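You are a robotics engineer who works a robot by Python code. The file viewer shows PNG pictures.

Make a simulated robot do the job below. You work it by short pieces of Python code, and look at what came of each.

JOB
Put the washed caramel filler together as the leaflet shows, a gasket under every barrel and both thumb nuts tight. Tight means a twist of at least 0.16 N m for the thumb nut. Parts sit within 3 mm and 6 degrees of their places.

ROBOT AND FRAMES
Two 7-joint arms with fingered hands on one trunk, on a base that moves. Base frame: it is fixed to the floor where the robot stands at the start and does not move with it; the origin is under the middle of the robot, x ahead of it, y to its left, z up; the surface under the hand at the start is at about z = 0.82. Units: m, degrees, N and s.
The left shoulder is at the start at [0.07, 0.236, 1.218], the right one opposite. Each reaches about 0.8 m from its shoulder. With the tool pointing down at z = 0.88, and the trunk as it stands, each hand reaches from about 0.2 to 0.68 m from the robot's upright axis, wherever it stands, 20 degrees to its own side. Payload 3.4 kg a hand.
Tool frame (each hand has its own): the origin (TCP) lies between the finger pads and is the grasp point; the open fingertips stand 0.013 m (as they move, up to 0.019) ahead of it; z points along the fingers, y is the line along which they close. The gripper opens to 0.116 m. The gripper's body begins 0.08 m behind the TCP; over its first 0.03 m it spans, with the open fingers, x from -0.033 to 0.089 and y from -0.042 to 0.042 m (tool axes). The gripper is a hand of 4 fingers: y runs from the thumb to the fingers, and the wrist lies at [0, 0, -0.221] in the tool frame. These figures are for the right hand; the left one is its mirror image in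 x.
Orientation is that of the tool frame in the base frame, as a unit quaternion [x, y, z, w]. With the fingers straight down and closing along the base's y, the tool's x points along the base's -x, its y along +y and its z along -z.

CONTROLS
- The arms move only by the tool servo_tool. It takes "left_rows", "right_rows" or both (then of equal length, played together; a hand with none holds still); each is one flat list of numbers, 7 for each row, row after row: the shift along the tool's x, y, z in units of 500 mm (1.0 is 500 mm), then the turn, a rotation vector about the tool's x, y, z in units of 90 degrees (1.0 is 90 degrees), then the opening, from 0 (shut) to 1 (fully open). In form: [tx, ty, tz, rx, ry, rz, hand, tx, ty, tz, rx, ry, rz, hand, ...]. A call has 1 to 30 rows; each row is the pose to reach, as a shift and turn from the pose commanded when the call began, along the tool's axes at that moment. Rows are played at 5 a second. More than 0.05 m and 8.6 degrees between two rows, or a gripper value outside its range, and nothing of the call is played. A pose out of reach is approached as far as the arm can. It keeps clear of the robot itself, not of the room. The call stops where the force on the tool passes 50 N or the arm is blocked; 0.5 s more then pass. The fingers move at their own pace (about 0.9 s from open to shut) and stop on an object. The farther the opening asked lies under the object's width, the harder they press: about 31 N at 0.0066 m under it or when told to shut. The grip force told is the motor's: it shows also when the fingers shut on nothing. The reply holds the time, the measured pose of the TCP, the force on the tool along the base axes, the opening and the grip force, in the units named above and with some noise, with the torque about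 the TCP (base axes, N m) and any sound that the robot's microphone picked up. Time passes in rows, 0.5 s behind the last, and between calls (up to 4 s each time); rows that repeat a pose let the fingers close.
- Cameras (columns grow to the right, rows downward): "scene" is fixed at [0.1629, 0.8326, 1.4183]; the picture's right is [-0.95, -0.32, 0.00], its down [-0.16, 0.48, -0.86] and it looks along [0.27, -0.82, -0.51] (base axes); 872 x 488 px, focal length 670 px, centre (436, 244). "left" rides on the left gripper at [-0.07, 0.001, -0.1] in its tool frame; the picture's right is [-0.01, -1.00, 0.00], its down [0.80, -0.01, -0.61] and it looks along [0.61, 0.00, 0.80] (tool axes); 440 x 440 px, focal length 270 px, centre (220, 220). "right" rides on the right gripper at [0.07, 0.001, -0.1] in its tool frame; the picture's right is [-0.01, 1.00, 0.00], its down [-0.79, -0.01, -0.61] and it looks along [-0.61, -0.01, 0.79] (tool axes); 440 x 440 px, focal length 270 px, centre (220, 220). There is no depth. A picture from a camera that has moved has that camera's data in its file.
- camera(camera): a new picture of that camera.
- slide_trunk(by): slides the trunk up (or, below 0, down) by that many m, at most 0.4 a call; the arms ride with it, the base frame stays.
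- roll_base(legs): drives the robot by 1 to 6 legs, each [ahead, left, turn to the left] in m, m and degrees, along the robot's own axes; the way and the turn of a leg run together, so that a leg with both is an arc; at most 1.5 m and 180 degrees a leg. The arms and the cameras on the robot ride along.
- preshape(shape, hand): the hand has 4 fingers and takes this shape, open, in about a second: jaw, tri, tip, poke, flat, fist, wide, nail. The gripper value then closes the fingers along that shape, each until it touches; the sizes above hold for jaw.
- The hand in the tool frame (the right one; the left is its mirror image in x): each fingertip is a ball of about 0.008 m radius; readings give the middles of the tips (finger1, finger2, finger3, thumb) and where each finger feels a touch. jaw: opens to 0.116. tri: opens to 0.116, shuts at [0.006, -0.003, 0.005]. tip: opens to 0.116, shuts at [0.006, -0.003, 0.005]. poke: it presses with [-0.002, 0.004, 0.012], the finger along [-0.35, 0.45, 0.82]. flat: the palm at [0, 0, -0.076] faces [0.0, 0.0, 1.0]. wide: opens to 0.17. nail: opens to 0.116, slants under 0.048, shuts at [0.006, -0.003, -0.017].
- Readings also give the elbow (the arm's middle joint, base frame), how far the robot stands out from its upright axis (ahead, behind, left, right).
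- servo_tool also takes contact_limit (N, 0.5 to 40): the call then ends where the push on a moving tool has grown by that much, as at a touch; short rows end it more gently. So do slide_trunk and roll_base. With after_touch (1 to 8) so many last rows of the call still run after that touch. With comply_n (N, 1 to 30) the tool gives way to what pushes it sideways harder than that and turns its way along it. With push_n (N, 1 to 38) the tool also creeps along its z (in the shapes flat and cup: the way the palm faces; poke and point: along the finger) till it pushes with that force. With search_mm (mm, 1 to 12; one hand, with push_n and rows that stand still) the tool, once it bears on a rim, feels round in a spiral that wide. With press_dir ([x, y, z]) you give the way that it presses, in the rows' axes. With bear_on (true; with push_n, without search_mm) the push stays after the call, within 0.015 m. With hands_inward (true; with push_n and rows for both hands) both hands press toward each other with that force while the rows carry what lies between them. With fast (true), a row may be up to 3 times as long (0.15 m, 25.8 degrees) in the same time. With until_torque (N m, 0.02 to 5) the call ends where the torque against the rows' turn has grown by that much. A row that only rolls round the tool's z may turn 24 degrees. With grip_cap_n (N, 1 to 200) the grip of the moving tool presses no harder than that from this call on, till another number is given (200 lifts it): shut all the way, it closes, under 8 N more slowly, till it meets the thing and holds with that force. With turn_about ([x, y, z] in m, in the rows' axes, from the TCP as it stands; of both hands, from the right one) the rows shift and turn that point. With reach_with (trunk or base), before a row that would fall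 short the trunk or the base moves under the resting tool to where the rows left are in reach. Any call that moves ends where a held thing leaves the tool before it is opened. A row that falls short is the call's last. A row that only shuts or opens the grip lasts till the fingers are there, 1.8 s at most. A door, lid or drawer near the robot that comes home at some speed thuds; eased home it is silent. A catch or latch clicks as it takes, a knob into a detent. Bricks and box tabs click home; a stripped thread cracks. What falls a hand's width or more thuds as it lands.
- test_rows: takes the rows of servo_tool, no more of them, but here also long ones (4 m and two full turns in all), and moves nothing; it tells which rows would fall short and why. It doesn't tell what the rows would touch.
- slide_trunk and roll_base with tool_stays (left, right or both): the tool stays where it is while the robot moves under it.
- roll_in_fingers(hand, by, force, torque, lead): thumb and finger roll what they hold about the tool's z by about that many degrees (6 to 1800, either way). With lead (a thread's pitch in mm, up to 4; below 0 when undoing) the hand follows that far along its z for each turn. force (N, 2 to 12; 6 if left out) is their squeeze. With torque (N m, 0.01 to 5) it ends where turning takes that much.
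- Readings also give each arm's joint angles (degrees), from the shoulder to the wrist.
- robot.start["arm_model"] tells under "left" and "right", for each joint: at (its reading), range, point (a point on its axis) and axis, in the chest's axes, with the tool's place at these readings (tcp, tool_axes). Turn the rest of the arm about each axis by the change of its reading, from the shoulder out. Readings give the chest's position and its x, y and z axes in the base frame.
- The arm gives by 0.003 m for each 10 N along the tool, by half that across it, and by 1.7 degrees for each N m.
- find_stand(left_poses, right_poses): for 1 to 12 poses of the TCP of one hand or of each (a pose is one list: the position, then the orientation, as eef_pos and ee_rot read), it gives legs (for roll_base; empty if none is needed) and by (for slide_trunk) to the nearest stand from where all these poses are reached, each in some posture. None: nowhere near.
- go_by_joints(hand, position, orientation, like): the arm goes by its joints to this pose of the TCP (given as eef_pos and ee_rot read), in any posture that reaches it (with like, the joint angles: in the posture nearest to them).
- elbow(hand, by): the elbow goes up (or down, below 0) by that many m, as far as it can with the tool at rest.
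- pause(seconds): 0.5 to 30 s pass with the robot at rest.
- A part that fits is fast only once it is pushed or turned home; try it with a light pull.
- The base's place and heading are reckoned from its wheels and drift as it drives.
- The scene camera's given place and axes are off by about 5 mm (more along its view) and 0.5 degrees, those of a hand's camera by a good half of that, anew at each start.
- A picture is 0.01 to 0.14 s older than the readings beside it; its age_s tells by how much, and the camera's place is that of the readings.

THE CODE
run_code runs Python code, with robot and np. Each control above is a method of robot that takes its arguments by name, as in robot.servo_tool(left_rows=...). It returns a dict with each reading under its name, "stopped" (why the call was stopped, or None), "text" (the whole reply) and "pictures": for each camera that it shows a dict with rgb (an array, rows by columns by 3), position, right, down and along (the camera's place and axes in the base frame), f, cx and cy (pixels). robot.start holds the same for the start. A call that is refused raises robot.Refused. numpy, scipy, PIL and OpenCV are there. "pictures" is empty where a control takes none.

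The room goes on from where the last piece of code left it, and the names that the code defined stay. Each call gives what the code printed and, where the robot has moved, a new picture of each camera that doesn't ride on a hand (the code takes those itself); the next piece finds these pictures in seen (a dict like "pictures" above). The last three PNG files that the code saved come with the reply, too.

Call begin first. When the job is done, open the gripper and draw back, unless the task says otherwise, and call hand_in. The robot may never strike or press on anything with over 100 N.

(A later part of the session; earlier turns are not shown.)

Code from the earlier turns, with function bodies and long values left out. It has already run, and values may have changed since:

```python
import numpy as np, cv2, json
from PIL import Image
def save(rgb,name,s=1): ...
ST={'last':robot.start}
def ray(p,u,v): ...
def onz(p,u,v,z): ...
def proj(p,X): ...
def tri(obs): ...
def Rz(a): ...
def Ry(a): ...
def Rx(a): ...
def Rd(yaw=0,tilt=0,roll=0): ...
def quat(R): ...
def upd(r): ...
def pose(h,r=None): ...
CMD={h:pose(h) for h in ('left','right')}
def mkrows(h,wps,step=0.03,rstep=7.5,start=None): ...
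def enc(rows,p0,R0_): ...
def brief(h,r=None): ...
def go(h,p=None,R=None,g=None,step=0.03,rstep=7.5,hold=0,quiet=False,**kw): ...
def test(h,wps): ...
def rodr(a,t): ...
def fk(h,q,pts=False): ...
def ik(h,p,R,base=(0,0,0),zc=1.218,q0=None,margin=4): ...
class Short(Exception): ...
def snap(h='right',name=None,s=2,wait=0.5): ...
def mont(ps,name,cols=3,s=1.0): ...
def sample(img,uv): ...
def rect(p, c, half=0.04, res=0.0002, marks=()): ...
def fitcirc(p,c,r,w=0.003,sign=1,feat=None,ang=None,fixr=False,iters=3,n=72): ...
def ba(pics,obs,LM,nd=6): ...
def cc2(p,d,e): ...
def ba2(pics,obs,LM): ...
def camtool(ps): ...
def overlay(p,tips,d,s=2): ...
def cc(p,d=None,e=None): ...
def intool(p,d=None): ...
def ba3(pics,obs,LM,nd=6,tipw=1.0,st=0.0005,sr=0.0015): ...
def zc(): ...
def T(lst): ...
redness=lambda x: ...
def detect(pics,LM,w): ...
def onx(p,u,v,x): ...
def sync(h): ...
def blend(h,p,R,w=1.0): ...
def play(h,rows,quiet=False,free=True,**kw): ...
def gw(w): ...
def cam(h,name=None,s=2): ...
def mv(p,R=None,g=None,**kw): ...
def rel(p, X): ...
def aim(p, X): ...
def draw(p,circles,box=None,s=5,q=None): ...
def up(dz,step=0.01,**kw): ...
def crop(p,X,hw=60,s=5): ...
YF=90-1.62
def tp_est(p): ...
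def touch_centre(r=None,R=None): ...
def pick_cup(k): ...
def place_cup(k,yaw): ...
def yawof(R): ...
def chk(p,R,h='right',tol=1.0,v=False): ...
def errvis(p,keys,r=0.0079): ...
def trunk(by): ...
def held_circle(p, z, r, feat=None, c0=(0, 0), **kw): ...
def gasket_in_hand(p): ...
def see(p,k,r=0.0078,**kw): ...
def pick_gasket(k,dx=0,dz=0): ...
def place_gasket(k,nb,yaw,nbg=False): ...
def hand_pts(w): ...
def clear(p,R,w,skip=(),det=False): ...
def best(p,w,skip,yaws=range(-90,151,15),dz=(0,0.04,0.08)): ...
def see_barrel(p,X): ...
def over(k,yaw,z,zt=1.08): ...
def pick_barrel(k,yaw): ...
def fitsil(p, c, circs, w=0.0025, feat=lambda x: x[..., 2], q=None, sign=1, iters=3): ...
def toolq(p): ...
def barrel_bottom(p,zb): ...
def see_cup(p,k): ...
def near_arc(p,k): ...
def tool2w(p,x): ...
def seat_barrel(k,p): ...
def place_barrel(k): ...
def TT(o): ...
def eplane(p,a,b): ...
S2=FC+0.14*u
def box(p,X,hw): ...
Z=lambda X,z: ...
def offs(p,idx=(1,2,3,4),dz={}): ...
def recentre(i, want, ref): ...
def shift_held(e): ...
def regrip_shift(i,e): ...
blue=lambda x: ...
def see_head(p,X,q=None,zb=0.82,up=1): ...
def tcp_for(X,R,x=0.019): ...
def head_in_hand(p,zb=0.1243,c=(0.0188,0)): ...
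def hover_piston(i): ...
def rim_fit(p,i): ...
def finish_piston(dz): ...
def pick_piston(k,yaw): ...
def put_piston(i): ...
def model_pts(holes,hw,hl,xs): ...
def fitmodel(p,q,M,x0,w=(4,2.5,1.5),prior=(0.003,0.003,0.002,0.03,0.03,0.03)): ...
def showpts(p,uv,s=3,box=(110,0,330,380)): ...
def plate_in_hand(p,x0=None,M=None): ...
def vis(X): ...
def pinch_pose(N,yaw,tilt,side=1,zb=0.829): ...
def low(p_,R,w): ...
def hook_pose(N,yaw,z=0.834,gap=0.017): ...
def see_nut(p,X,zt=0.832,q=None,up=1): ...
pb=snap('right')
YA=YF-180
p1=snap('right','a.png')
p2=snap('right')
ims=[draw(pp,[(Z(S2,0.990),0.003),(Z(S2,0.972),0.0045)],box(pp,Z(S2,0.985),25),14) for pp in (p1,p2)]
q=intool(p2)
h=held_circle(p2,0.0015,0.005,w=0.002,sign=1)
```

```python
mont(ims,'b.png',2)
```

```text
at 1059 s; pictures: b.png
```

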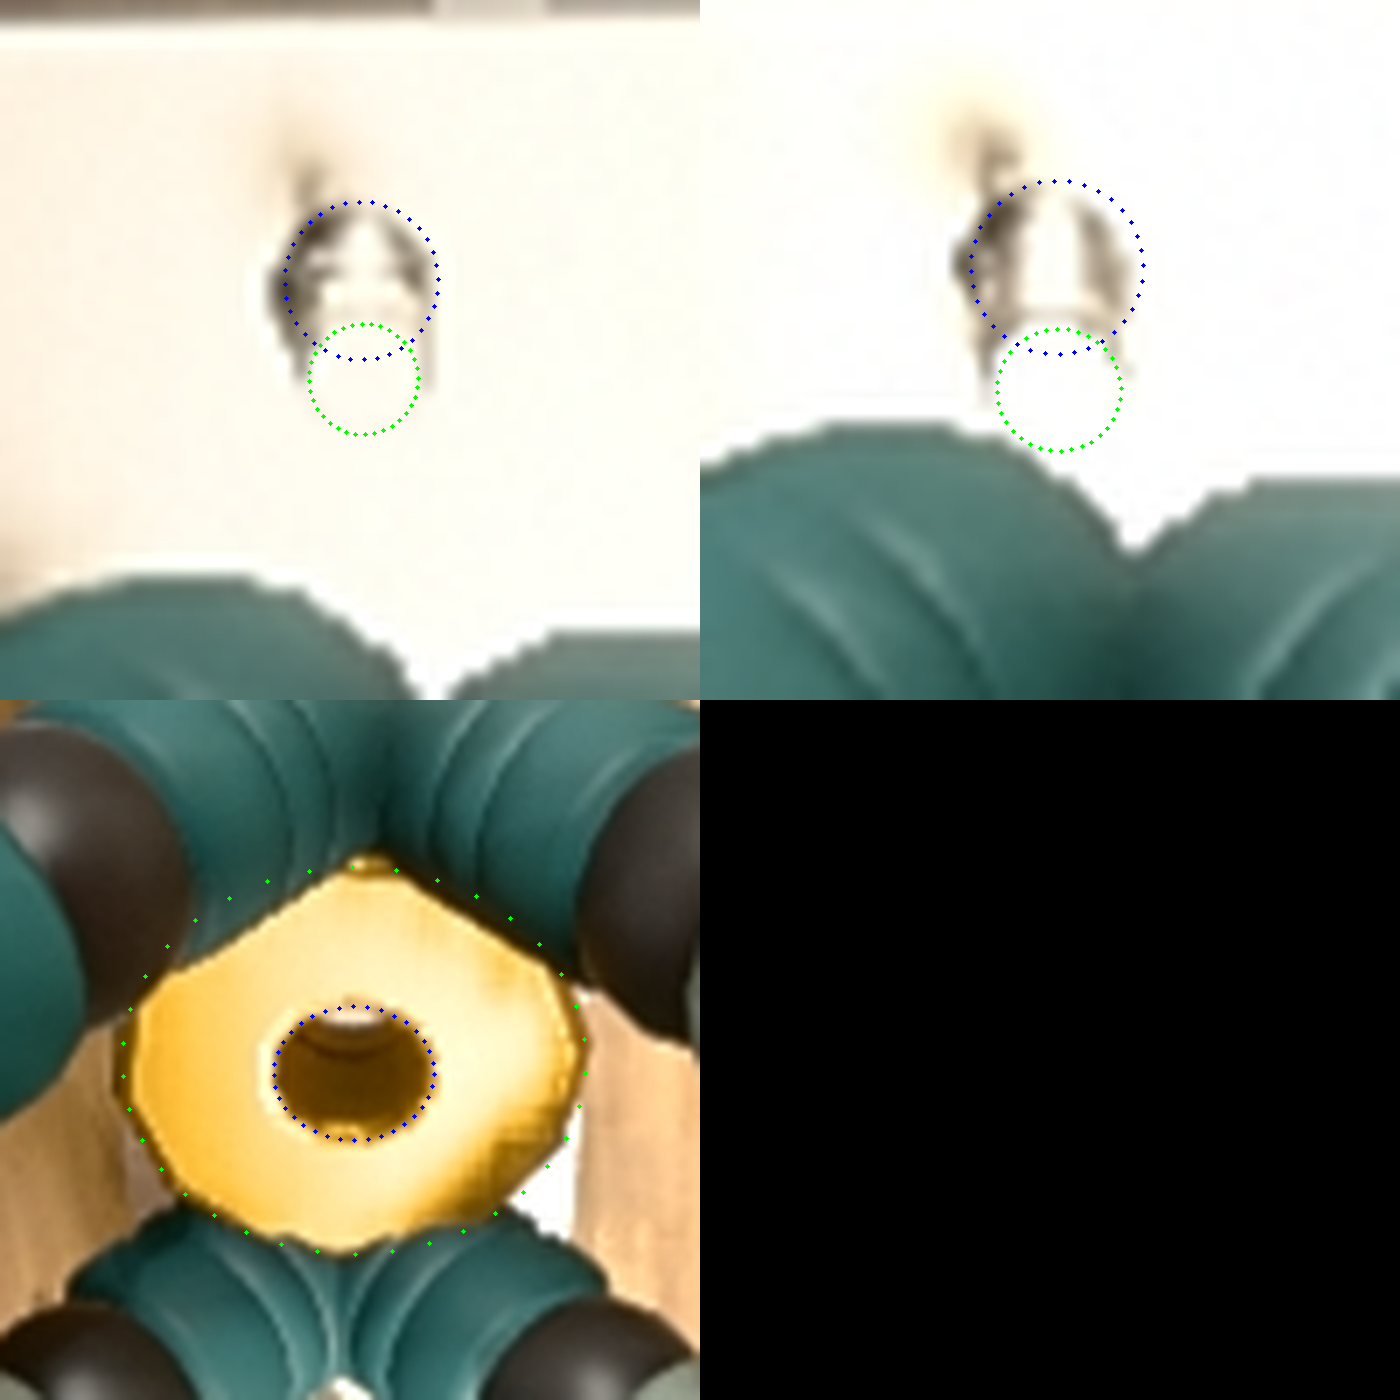

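```python
A2=np.array([0.3431,0.4454,1.010])
mv(Z(A2,1.03),step=0.008,quiet=True,contact_limit=4)
mv(A2,step=0.004,contact_limit=3)
ps=cam('scene'); p3=snap('right')
r=mv(Z(A2,0.994),step=0.0008,contact_limit=2.0)
print(CMD['right'][0], r.get('right_touch'))
p4=snap('right'); ps2=cam('scene'); print(ST['last']['right_mean force'])
mont([crop(ps,Z(S2,1.0),50,7),crop(ps2,Z(S2,1.0),50,7)]+[np.array(Image.fromarray(pp['rgb']).crop((170,150,270,250)).resize((700,700),Image.LANCZOS)) for pp in(p3,p4)],'a.png',2)
```

```text
r t=1063 p=[0.3424 0.4455 1.0115] yaw=-91.5 z=[ 0.001  0.004 -1.   ] F=[-0.5, 0.0, 0.6] M=[0.06, -0.02, 0.0] w=0.0 f=7.0 stop=None
r t=1067 p=[0.3442 0.444  1.0014] yaw=-91.5 z=[ 0.003  0.003 -1.   ] F=[0.0, -0.2, -0.8] M=[-0.02, 0.0, -0.02] w=0.0 f=4.6 stop=stopped in row 15 (right hand): the force on the tool changed by as much as was asked; the commanded pose now lies on the row's line, as far along as the tool got
[0.343  0.4454 1.0014] [[0.0142, 0.0053, 0.005], [-0.0135, 0.002, 0.0041], [-0.0141, -0.0046, 0.0044], [0.0149, -0.0043, 0.0042]]
[-0.63, -0.84, -1.08]
at 1068 s; pictures: scene, a.png
```

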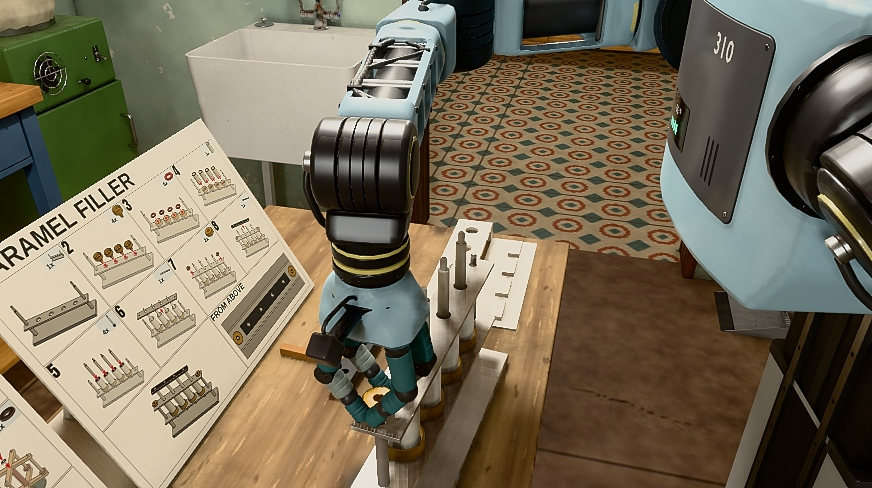

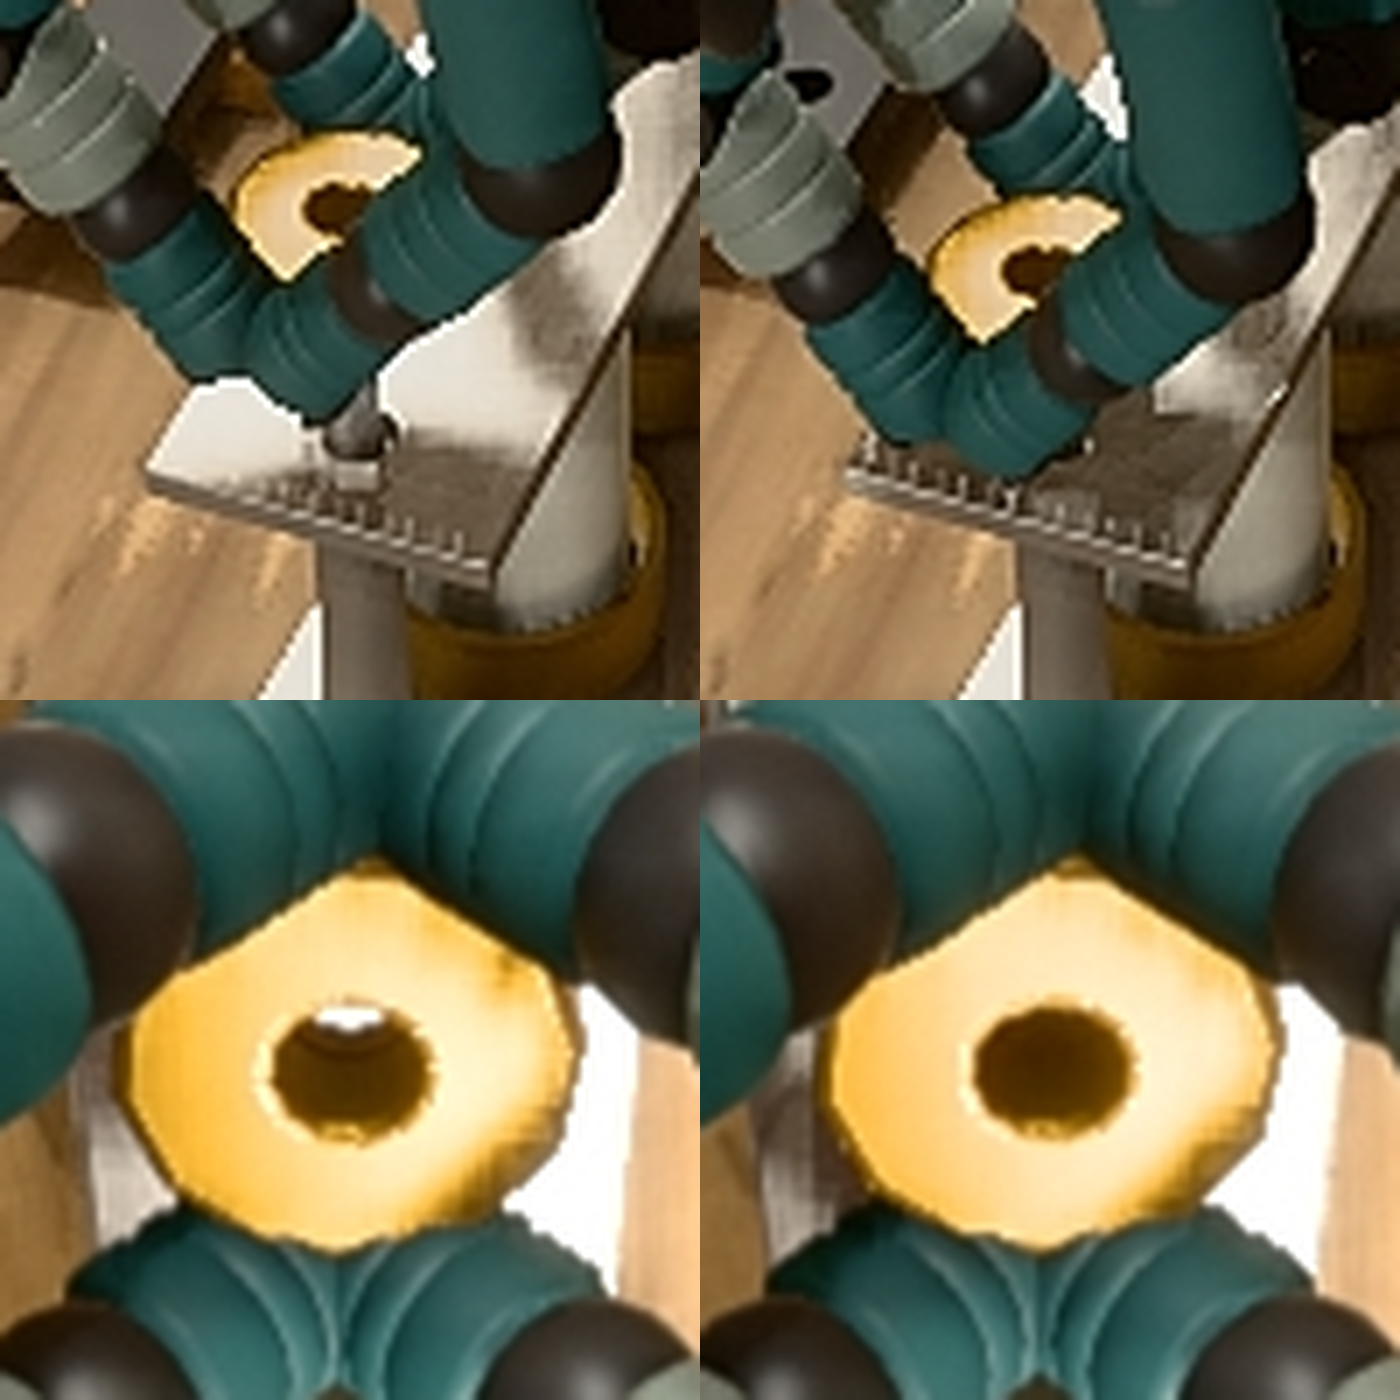

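```python
P=CMD['right'][0].copy(); P[:2]+=[-0.0002,-0.0003]
def mf(s=1.0):
    r=upd(robot.pause(seconds=s)); return np.array(r['right_mean force'])
r=go('right',P,Rd(YA+28),g=0,rstep=7,hold=2); print(mf(),r.get('right_touch'))
r=go('right',P,Rd(YA-28),g=0,rstep=5,hold=2,push_n=2); print(mf(),r.get('right_touch'),CMD['right'][0])
p5=snap('right','a.png')
print(r['text'][-400:])
```

```text
r t=1069 p=[0.3445 0.4442 1.0012] yaw=-63.6 z=[-0.003 -0.001 -1.   ] F=[1.1, 0.1, -0.3] M=[0.0, 0.04, 0.02] w=0.0 f=7.0 stop=None
[ 0.12  0.29 -0.35] [[0.0143, 0.0043, 0.0034], [-0.0131, 0.0013, 0.0029], [-0.0141, -0.0032, 0.0033], [0.015, -0.0031, 0.003]]
r t=1073 p=[0.3437 0.4436 0.9937] yaw=-119.6 z=[ 0.002 -0.003 -1.   ] F=[0.2, -3.2, -1.3] M=[-0.05, 0.01, 0.01] w=0.0 f=7.0 stop=None
[-0.12 -2.66  0.67] [[0.0136, 0.0049, 0.0042], [-0.0143, 0.0004, 0.0026], [-0.0141, -0.003, 0.003], [0.0155, -0.0032, 0.0032]] [0.3437 0.4436 0.9937]
]
right_elbow: [0.3712, 0.1402, 1.2443]
right joints allow a turn about the tool's z of: [40.0, -300.0]
trunk travel left (down, up): [-0.777, 0.163]
robot x, y, heading: [0.0002, 0.2237, 15.4]
stands out: [0.462, 0.263, 0.543, 0.293]
chest position: [0.0032, 0.2243, 1.2701]
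chest axes: [[0.9651, 0.262, -0.0009], [-0.262, 0.9651, -0.001], [0.0006, 0.0012, 1.0]]
stops so far: 1, the hardest at 92 N
at 1075 s; pictures: scene, a.png
```

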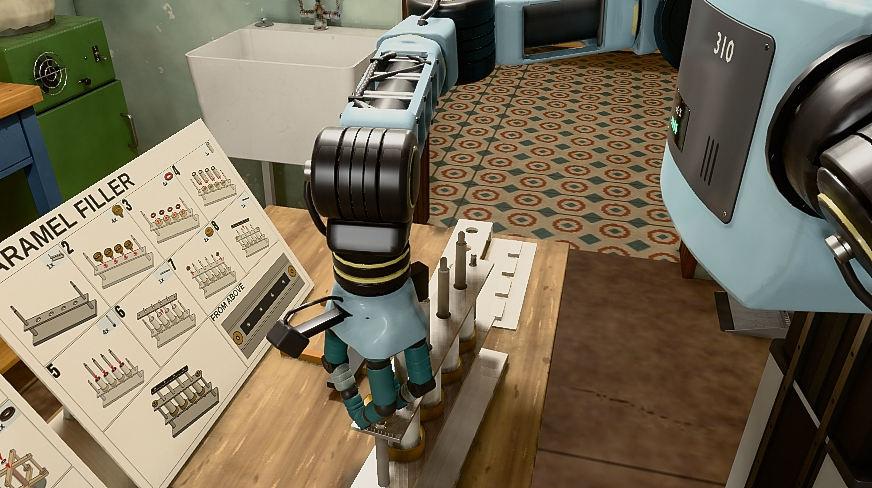

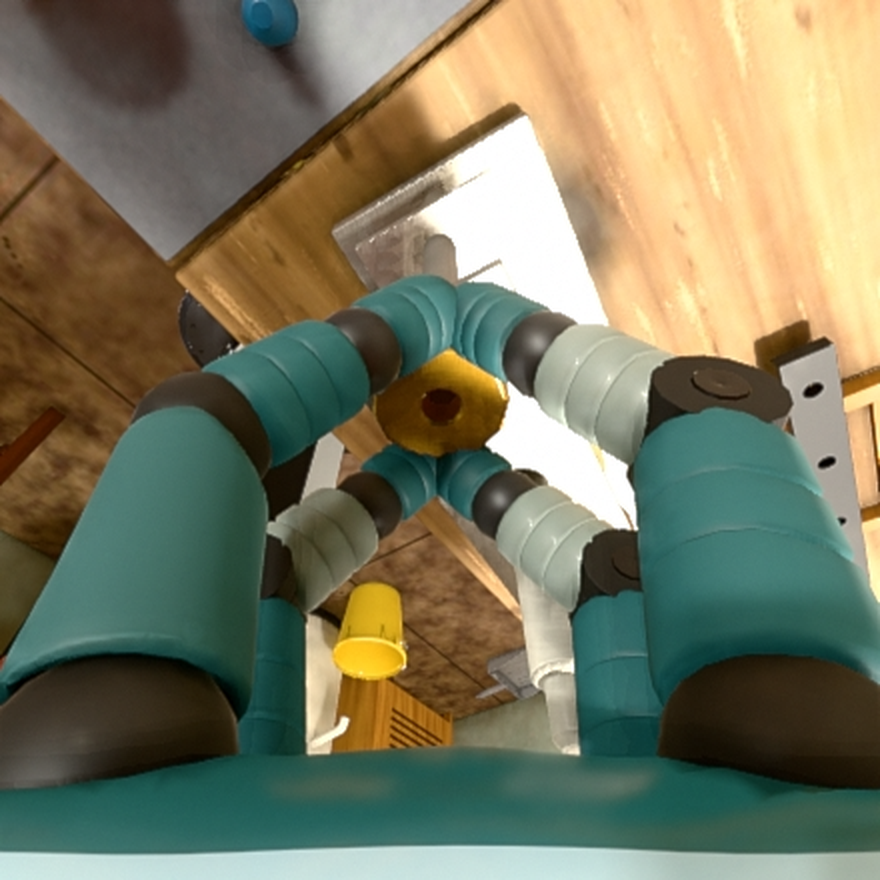

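```python
P=CMD['right'][0].copy()
for i in range(2):
    f=mf(0.8); print(f)
    P[:2]+=np.clip(f[:2]*0.00018,-0.0006,0.0006)
    go('right',P,quiet=True,free=False)
print(mf(0.8),P)
for dz in (0.0007,0.0014,0.0,-0.0007,0):
    r=go('right',P+[0,0,dz],quiet=True,free=False); print(dz,mf(0.8),ST['last']['right_eef_pos'])
```

```text
[-0.38 -2.72  0.49]
[ 0.35 -0.68 -0.4 ]
[-0.12 -0.43 -0.51] [0.3437 0.443  0.9937]
0.0007 [ 0.1  -0.48 -0.43] [0.3438, 0.4436, 0.9938]
0.0014 [-0.12 -0.24 -0.96] [0.3439, 0.4435, 0.994]
0.0 [ 0.08 -0.33 -0.69] [0.344, 0.4435, 0.9933]
-0.0007 [-0.28 -0.36 -0.49] [0.3422, 0.4442, 0.9937]
0 [-0.41 -2.24 -1.37] [0.3436, 0.446, 0.996]
at 1085 s; pictures: scene
```

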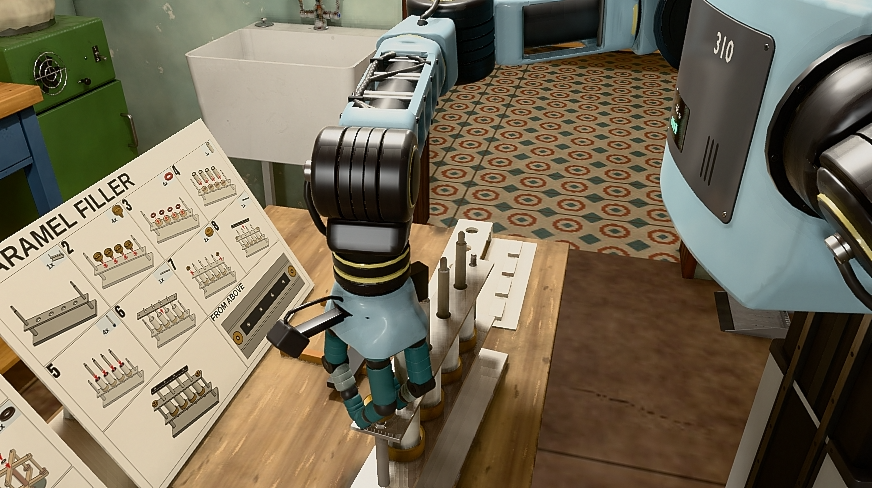

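```python
P=CMD['right'][0].copy(); P[1]-=0.0003
for i in range(14):
    P[2]-=0.0007
    go('right',P,quiet=True,free=False); f=mf(0.6); print(np.round(P,4),f,ST['last']['right_eef_pos'])
    if f[2]>2.0: break
    P[:2]+=np.clip(f[:2]*0.00012,-0.0004,0.0004)
p5=snap('right'); save(np.array(Image.fromarray(p5['rgb']).crop((170,150,270,250)).resize((700,700),Image.LANCZOS)),'a.png',1)
print(ST['last']['right_touch'])
```

```text
[0.3437 0.4427 0.993 ] [ 0.02 -1.07  0.16] [0.3426, 0.4451, 0.9954]
[0.3437 0.4426 0.9923] [-0.38 -0.96 -0.05] [0.3435, 0.4432, 0.9938]
[0.3437 0.4424 0.9916] [-0.24 -0.33 -0.41] [0.3431, 0.4439, 0.9924]
[0.3436 0.4424 0.9909] [-1.33 -1.18 -0.86] [0.3435, 0.4432, 0.9915]
[0.3435 0.4423 0.9902] [-1.06 -1.63 -0.74] [0.3435, 0.4433, 0.9915]
[0.3433 0.4421 0.9895] [-0.2 -0.6  1.8] [0.3434, 0.4432, 0.9914]
[0.3433 0.442  0.9888] [-0.21 -0.2   3.25] [0.3434, 0.4431, 0.991]
[[0.0146, 0.0048, 0.003], [-0.014, 0.0011, 0.0035], [-0.0144, -0.0032, 0.0055], [0.0146, -0.0014, 0.0038]]
at 1092 s; pictures: scene, a.png
```

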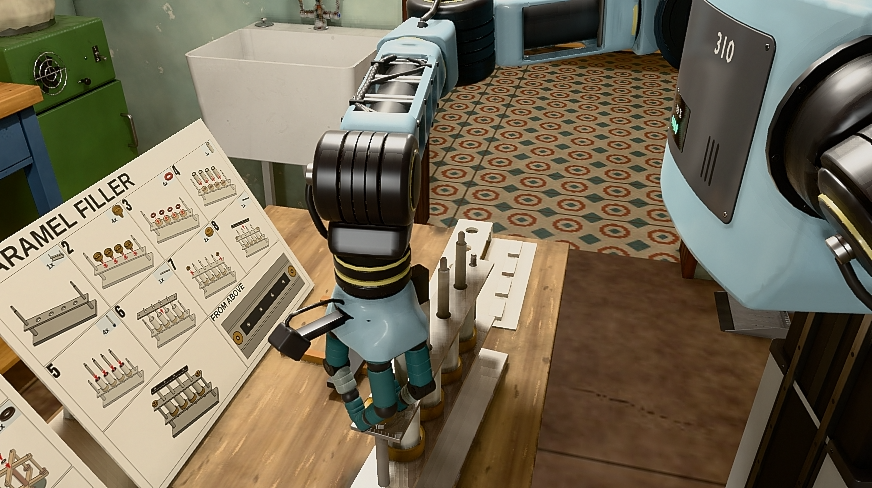

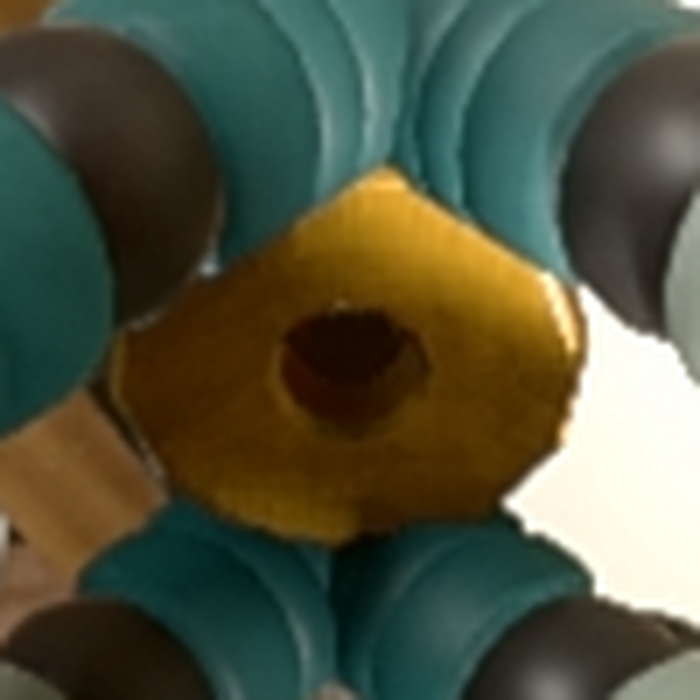

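```python
o=np.array([-0.0012,-0.0007,0]); C=CMD['right'][0]+CMD['right'][1]@o
def arc(y0,y1,z0,z1,g,o,n):
    return [(Z(C,z0+(z1-z0)*s)-Rd(y0+(y1-y0)*s)@o,Rd(y0+(y1-y0)*s),g) for s in np.linspace(0,1,n+1)[1:]]
z=C[2]
r=play('right',arc(YA-28,YA+29,z+0.0005,z+0.0005,0,o,8),False,free=False); print(mf(0.6))
go('right',CMD['right'][0]-[0,0,0.0005],quiet=True,free=False); print(mf(0.6))
r=play('right',arc(YA+29,YA-29,z,z-0.0004,0,o,10),False,free=False); print(mf(0.8))
P=CMD['right'][0].copy()
for dz in (0.0015,0.0025,0.001):
    r=go('right',P+[0,0,dz],quiet=True,free=False); print(dz,mf(0.8),ST['last']['right_eef_pos'])
```

```text
r t=1094 p=[0.3448 0.4445 0.9919] yaw=-63.9 z=[-0.003  0.014 -1.   ] F=[10.9, 1.7, 5.5] M=[0.1, 0.02, -0.48] w=0.0 f=6.7 stop=None
[9.97 2.06 5.36]
[ 6.67 -0.46  6.98]
r t=1098 p=[0.3421 0.4436 0.9918] yaw=-120.6 z=[ 0.001  0.005 -1.   ] F=[2.3, 1.0, 6.8] M=[0.0, -0.01, 0.01] w=0.0 f=6.9 stop=None
[2.32 0.75 7.11]
0.0015 [2.88 0.79 4.67] [0.342, 0.4437, 0.9919]
0.0025 [2.65 1.03 2.39] [0.342, 0.4437, 0.992]
0.001 [2.61 0.69 4.25] [0.342, 0.4437, 0.9919]
at 1103 s; pictures: scene
```

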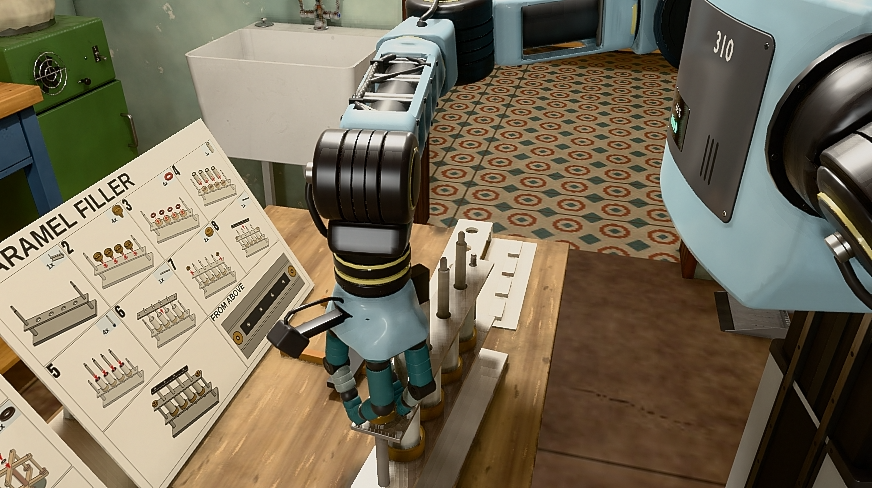

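```python
print(ST['last']['right_touch'],ST['last']['right_fingertips'])
p6=snap('right')
go('right',P+[0,0,0.003],quiet=True,free=False)
r=go('right',g=gw(0.03),hold=5,free=False); print(mf(0.6))
p7=snap('right'); ps=cam('scene')
big=lambda pp:np.array(Image.fromarray(pp['rgb']).crop((170,150,270,250)).resize((700,700),Image.LANCZOS))
mont([big(p6),big(p7),crop(ps,Z(S2,0.99),50,7),np.array(Image.fromarray(p7['rgb']).resize((700,700),Image.LANCZOS))],'a.png',2)
```

```text
Traceback (most recent call last):
  File "code124", line 1, in <module>
    print(ST['last']['right_touch'],ST['last']['right_fingertips'])
          ~~~~~~~~~~^^^^^^^^^^^^^^^
KeyError: 'right_touch'
at 1103 s; pictures: none, as the robot has not moved
```

```python
print(ST['last']['text'][-1100:])
p6=snap('right'); ps=cam('scene')
big=lambda pp:np.array(Image.fromarray(pp['rgb']).crop((170,150,270,250)).resize((700,700),Image.LANCZOS))
full=lambda pp:np.array(Image.fromarray(pp['rgb']).resize((700,700),Image.LANCZOS))
mont([big(p5),big(p6),crop(ps,Z(S2,0.99),50,7),full(p6)],'a.png',2)
```

```text
]
left_moment: [-0.03, -0.02, 0.02]
left_grip_width: 0.116
left_finger_force: 0.1
left_shape: jaw
left_fingertips: [[-0.0183, 0.0663, 0.0048], [0.019, 0.0652, 0.0052], [0.0184, -0.0658, 0.0055], [-0.0194, -0.0665, 0.0054]]
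left_joint angles: [-40.8, 9.5, 32.0, 72.4, -141.4, 46.6, 30.6]
left_elbow: [-0.1587, 0.4868, 1.053]
right_eef_pos: [0.342, 0.4437, 0.9919]
right_ee_rot: [0.869, 0.494, 0.0, -0.003]
right_contact_force: [3.5, 0.5, 4.4]
right_mean force: [2.61, 0.69, 4.25]
right_moment: [-0.03, 0.0, 0.01]
right_grip_width: 0.0
right_finger_force: 7.3
right_shape: jaw
right_fingertips: [[0.0195, 0.0087, 0.0064], [-0.0194, -0.0035, 0.0014], [-0.0184, -0.0095, 0.0058], [0.02, 0.0027, 0.0012]]
right_joint angles: [84.7, -5.9, -94.9, 80.1, 85.5, -84.4, 132.3]
right_elbow: [0.377, 0.1367, 1.2419]
trunk travel left (down, up): [-0.777, 0.163]
robot x, y, heading: [0.0002, 0.2237, 15.4]
stands out: [0.463, 0.263, 0.543, 0.292]
chest position: [0.0034, 0.2262, 1.2709]
chest axes: [[0.9651, 0.262, -0.0013], [-0.262, 0.9651, -0.0014], [0.0009, 0.0017, 1.0]]
stops so far: 1, the hardest at 92 N
at 1103 s; pictures: scene, a.png
```

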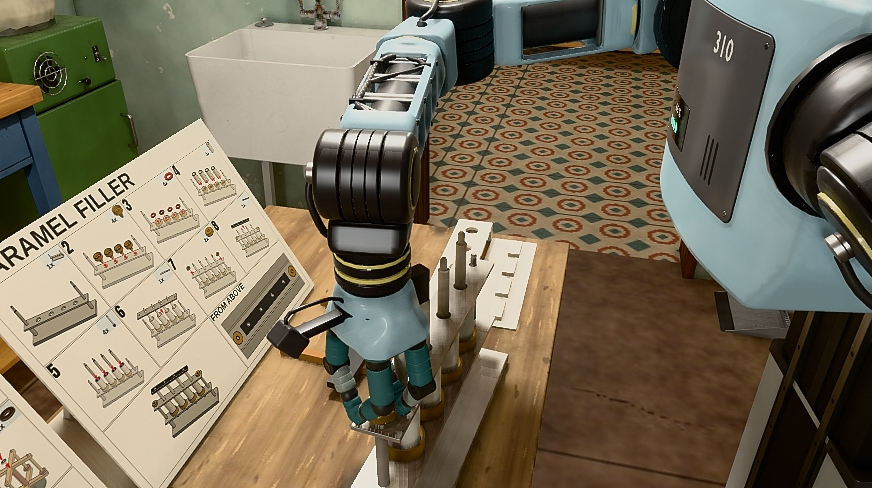

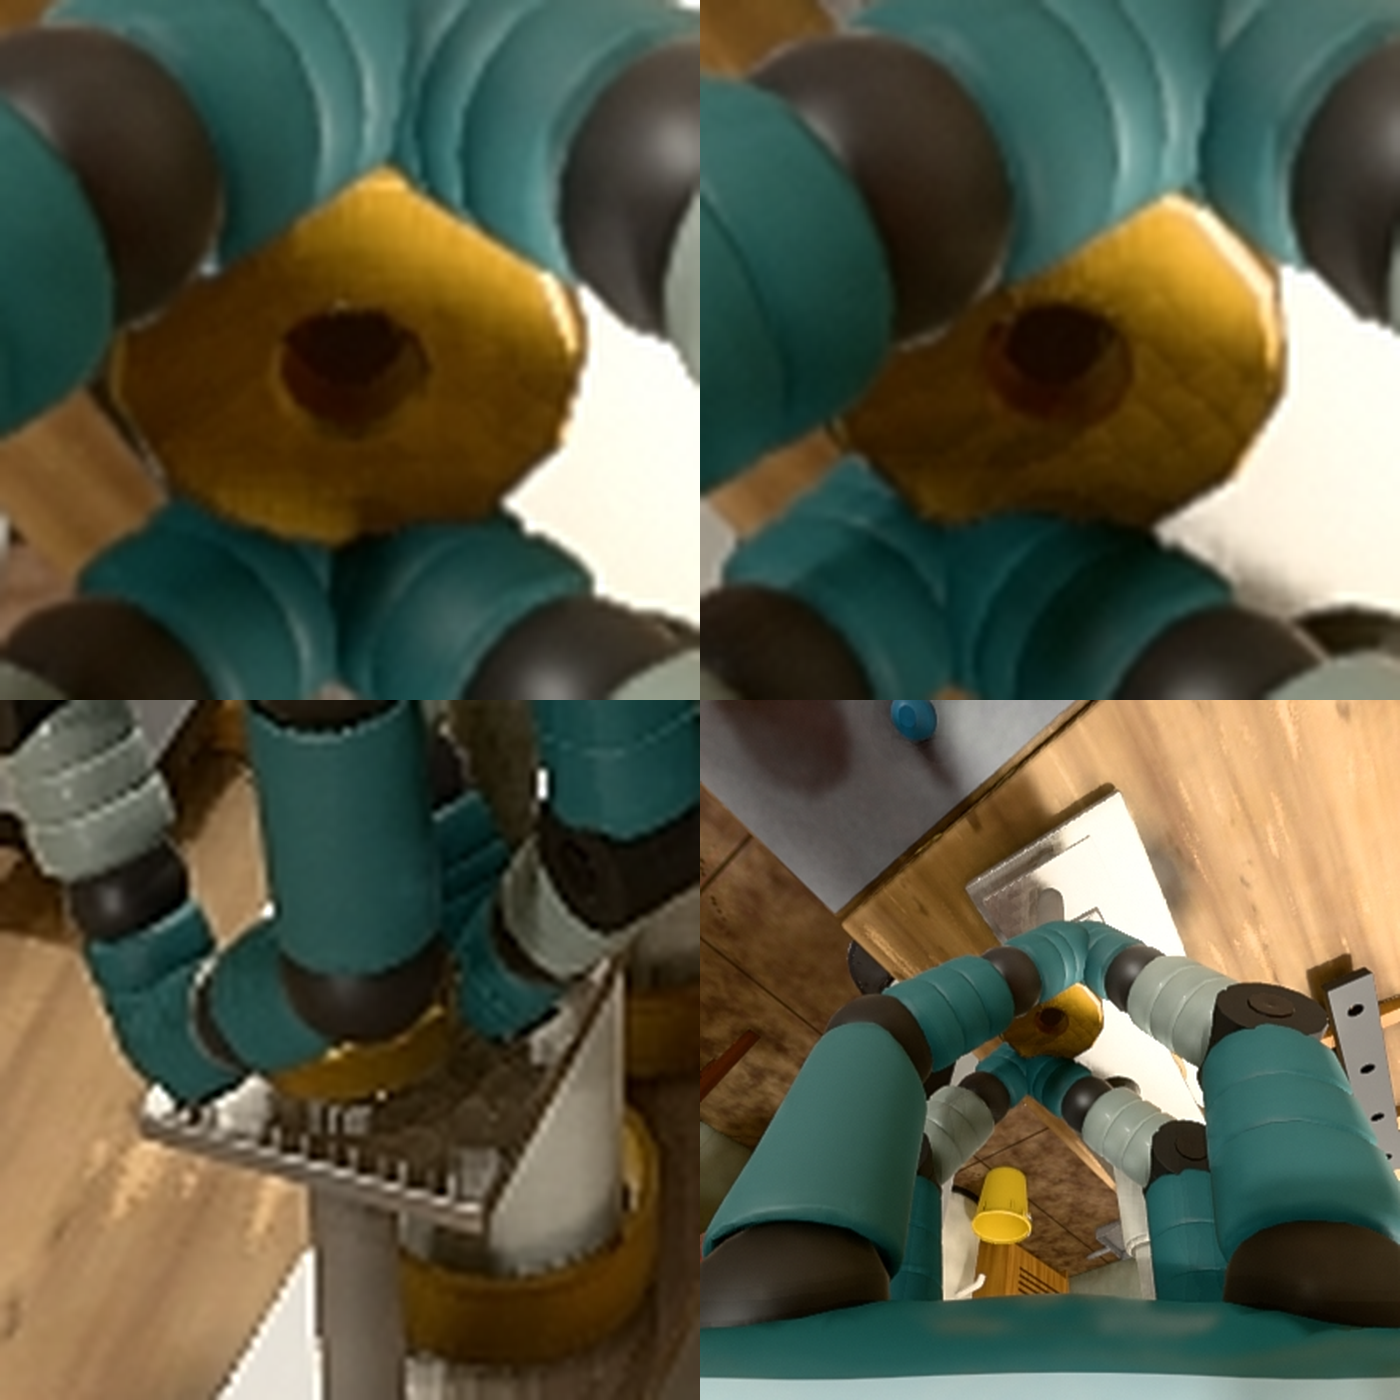

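```python
go('right',P+[0,0,0.003],quiet=True,free=False)
r=go('right',g=gw(0.026),hold=5,free=False); print(mf(0.6))
sync('right')
go('right',Z(S2,1.0),Rd(YA),step=0.004,rstep=5,contact_limit=3)
p7=snap('right'); ps=cam('scene')
mont([big(p7),crop(ps,Z(S2,0.99),50,7),full(p7)],'a.png',2)
```

```text
r t=1106 p=[0.342  0.4434 0.9926] yaw=-120.9 z=[-0.003  0.005 -1.   ] F=[-0.5, 0.9, -0.3] M=[0.0, -0.02, 0.0] w=0.0248 f=0.1 stop=None
[-0.04 -0.02 -0.34]
r t=1108 p=[0.3426 0.4448 1.0001] yaw=-91.3 z=[-0.001  0.001 -1.   ] F=[-0.4, 0.2, 0.0] M=[0.03, 0.01, 0.01] w=0.0248 f=0.1 stop=None
at 1108 s; pictures: scene, a.png
```

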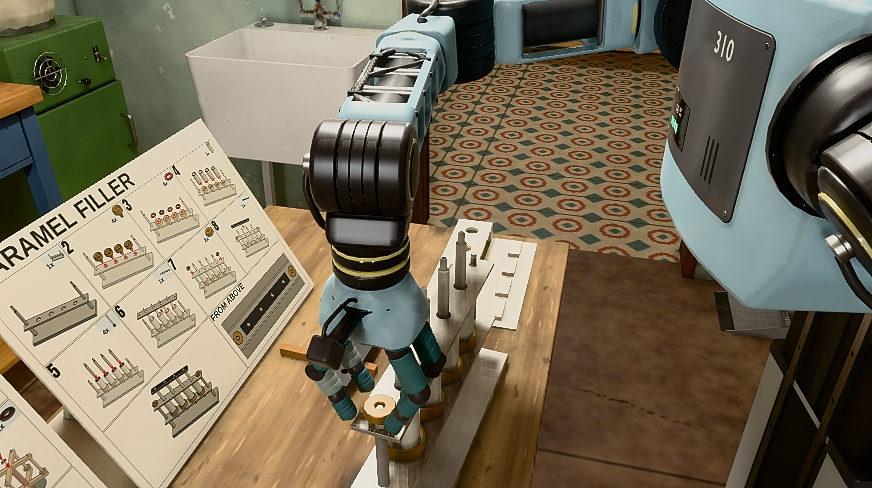

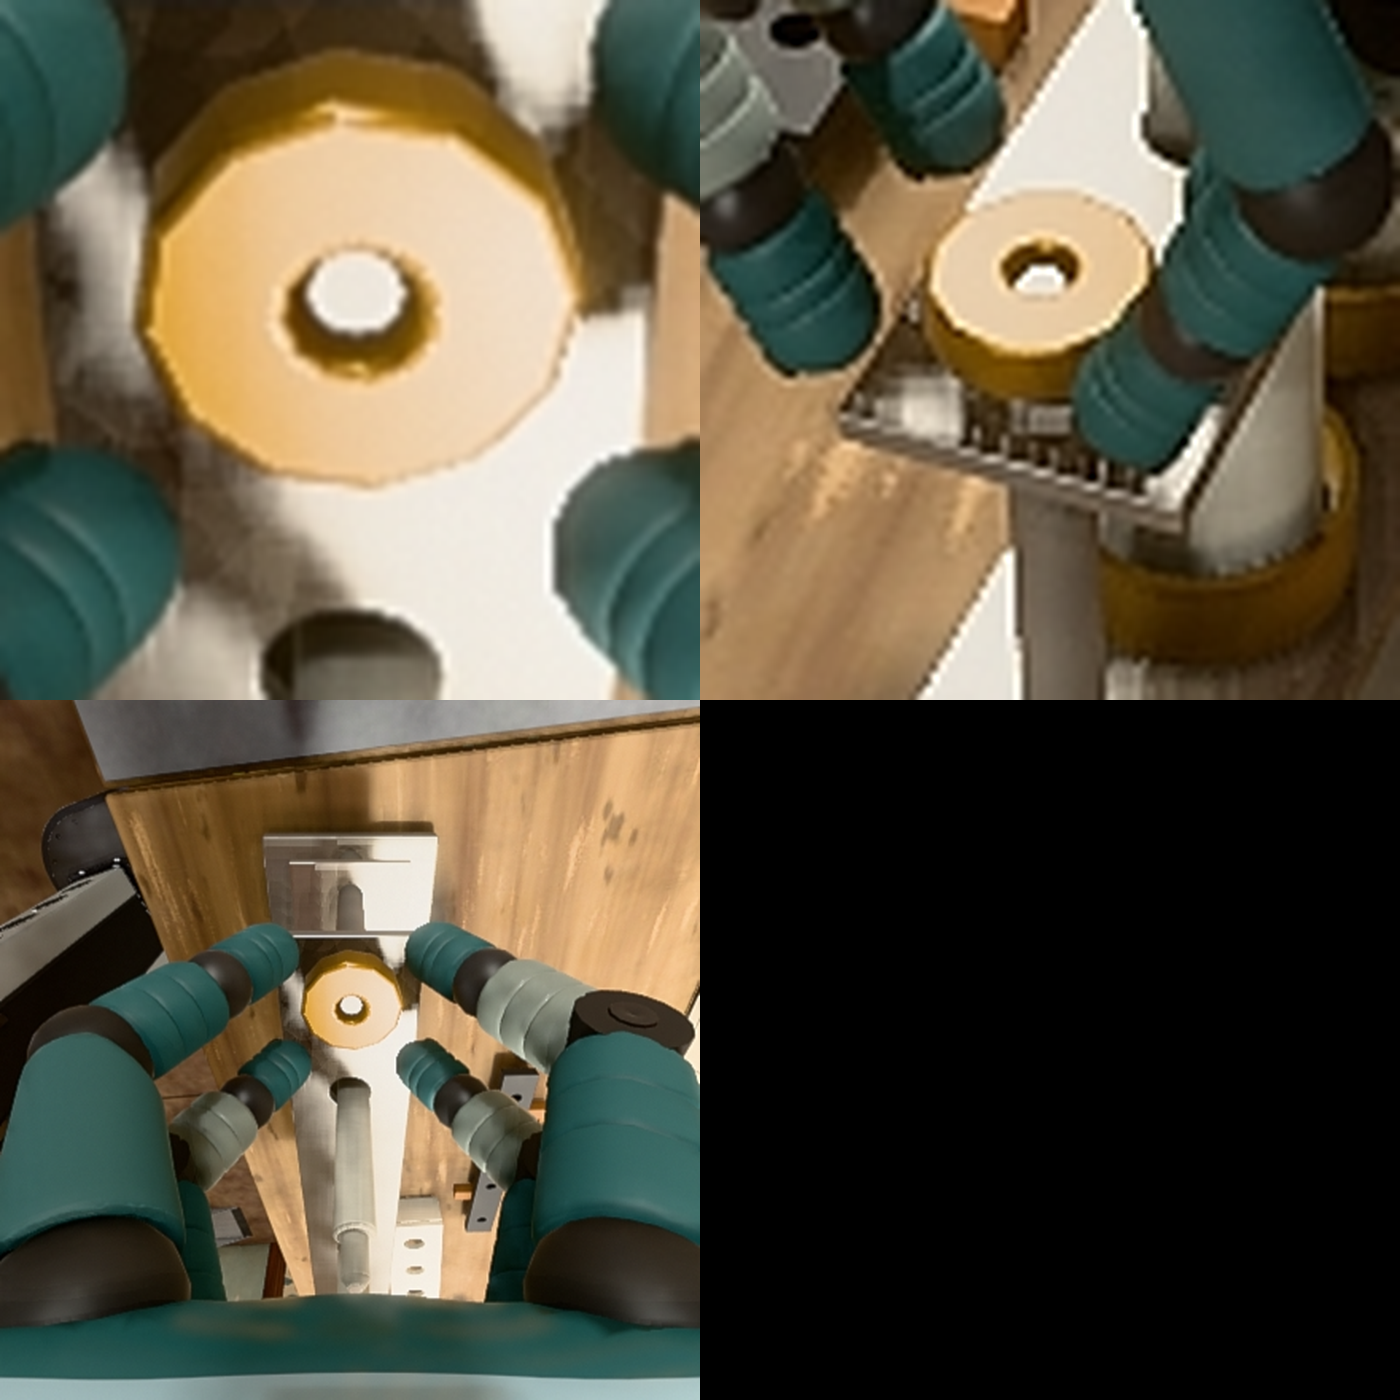

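```python
r=go('right',Z(CMD['right'][0],0.989),step=0.003,contact_limit=2)
r=go('right',Z(CMD['right'][0],0.980),step=0.0006,contact_limit=1.5)
print(CMD['right'][0],mf(0.6),ST['last'].get('right_touch'))
ZP=CMD['right'][0][2]
go('right',Z(CMD['right'][0],0.992),step=0.003,quiet=True)
p8=snap('right'); ps=cam('scene')
for zt in (0.988,0.990,0.992):
    h=fitcirc(p8,Z(S2,zt),0.005,w=0.002,sign=1); hs=fitcirc(ps,Z(S2,zt),0.005,w=0.002,sign=1); print(zt,h and (h['c'],h['r'],h['inl']),hs and (hs['c'],hs['r']))
print(p8['est'][0],CMD['right'][0])
mont([draw(p8,[(Z(S2,0.990),0.0147),(Z(S2,0.990),0.005),(Z(S2,0.987),0.003)],(170,150,270,250),7),draw(ps,[(Z(S2,0.990),0.0147),(Z(S2,0.990),0.005)],box(ps,Z(S2,0.99),50),7)],'a.png',2)
```

```text
r t=1110 p=[0.3429 0.4452 0.9904] yaw=-91.3 z=[-0.001 -0.001 -1.   ] F=[-0.2, -0.2, -0.4] M=[0.0, 0.04, 0.02] w=0.0248 f=0.0 stop=None
r t=1111 p=[0.3437 0.444  0.9881] yaw=-91.3 z=[-0.003  0.    -1.   ] F=[-0.3, -0.1, 0.5] M=[-0.03, 0.0, 0.01] w=0.0252 f=0.0 stop=stopped in row 6 (right hand): the force on the tool changed by as much as was asked; the commanded pose now lies on the row's line, as far along as the tool got
[0.3427 0.4448 0.9881] [-0.08  0.24  0.48] [None, None, [-0.0185, -0.0231, 0.014], None]
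0.988 (array([0.3426, 0.4414, 0.988 ]), np.float64(0.005154720484149321), 0.7777777777777778) (array([0.3424, 0.4463, 0.988 ]), np.float64(0.0048212576075155845))
0.99 (array([0.3426, 0.4427, 0.99  ]), np.float64(0.005050525359027114), 0.7916666666666666) (array([0.3409, 0.4443, 0.99  ]), np.float64(0.003054268682329315))
0.992 (array([0.3426, 0.444 , 0.992 ]), np.float64(0.004944639427293172), 0.7916666666666666) (array([0.343, 0.443, 0.992]), np.float64(0.005017783417631883))
[0.343  0.444  0.9919] [0.343  0.4445 0.9917]
at 1113 s; pictures: scene, a.png
```

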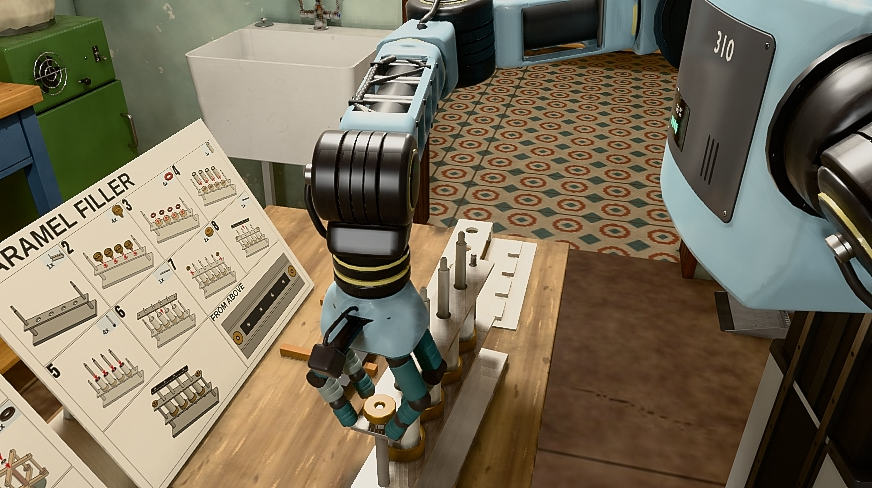

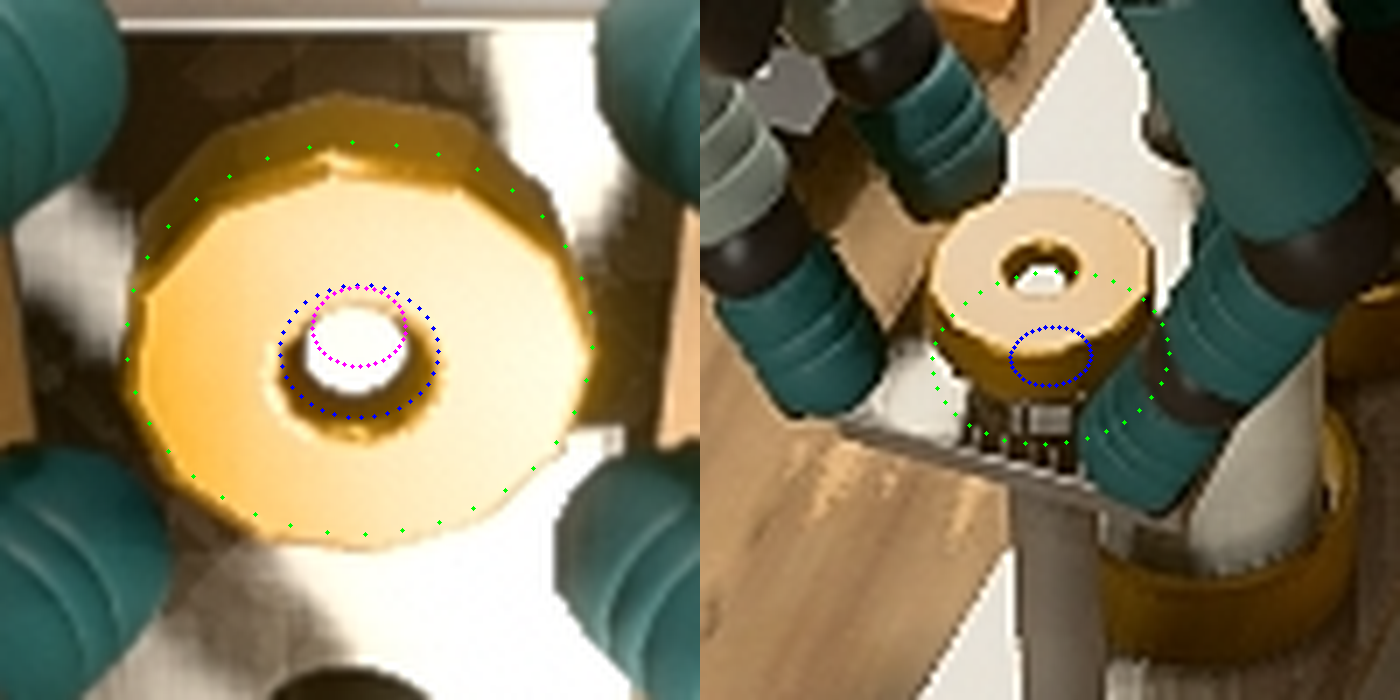

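```python
def mm(n=4):
    # mean force and moment at rest
    F=[];M=[]
    for i in range(n):
        r=upd(robot.pause(seconds=0.5)); F.append(r['right_mean force']); M.append(r['right_moment'])
    return np.round(np.mean(F,0),2),np.round(np.mean(M,0),3)
C=np.array([0.3430,0.4444,0.9895]); WO=gw(0.020)
go('right',Z(C,0.991),Rd(YA+27),g=WO,rstep=7,hold=2,contact_limit=3); go('right',C,quiet=True,contact_limit=2); print('open',mm(2))
r=go('right',g=0,hold=6,grip_cap_n=7,free=False); print('closed',mm(2),r.get('right_touch'),r['right_fingertips'])
pa=snap('right')
r=go('right',C,Rd(YA-27),rstep=3,until_torque=0.15,free=False); print(mm(3),r.get('right_touch'),r['right_fingertips'])
pb=snap('right')
mont([big(pa),big(pb)],'a.png',2)
```

```text
r t=1115 p=[0.3441 0.4438 0.9903] yaw=-64.7 z=[ 0.002 -0.001 -1.   ] F=[0.3, 0.4, 0.5] M=[-0.02, -0.01, 0.03] w=0.0185 f=0.0 stop=None
open (array([-0.24,  0.04,  0.04]), array([ 0.   ,  0.015, -0.005]))
r t=1118 p=[0.3426 0.4451 0.9896] yaw=-64.7 z=[ 0.002 -0.001 -1.   ] F=[-1.6, -0.4, 0.3] M=[-0.01, -0.02, 0.01] w=0.0021 f=6.9 stop=None
closed (array([-1.94, -1.38, -0.1 ]), array([-0.005, -0.01 ,  0.01 ])) [[0.0141, 0.0061, 0.0041], [-0.0141, 0.0051, 0.0037], [-0.0145, -0.0058, 0.0051], [0.0139, -0.004, 0.0036]] [[0.0187, 0.0098, 0.0041], [-0.0187, 0.0076, 0.0043], [-0.0186, -0.0088, 0.0043], [0.019, -0.0064, 0.0041]]
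r t=1124 p=[0.3427 0.4453 0.9891] yaw=-118.4 z=[ 0.  0. -1.] F=[-1.8, -3.1, 0.3] M=[-0.02, 0.03, 0.03] w=0.0024 f=7.2 stop=None
(array([-1.32, -3.6 ,  0.43]), array([-0.02,  0.04,  0.02])) [[0.0138, 0.0049, 0.0041], [-0.014, 0.0051, 0.0041], [-0.0136, -0.0052, 0.0038], [0.0142, -0.0045, 0.0033]] [[0.019, 0.0078, 0.0043], [-0.0187, 0.0076, 0.0043], [-0.0181, -0.008, 0.0036], [0.0191, -0.008, 0.0042]]
at 1126 s; pictures: scene, a.png
```

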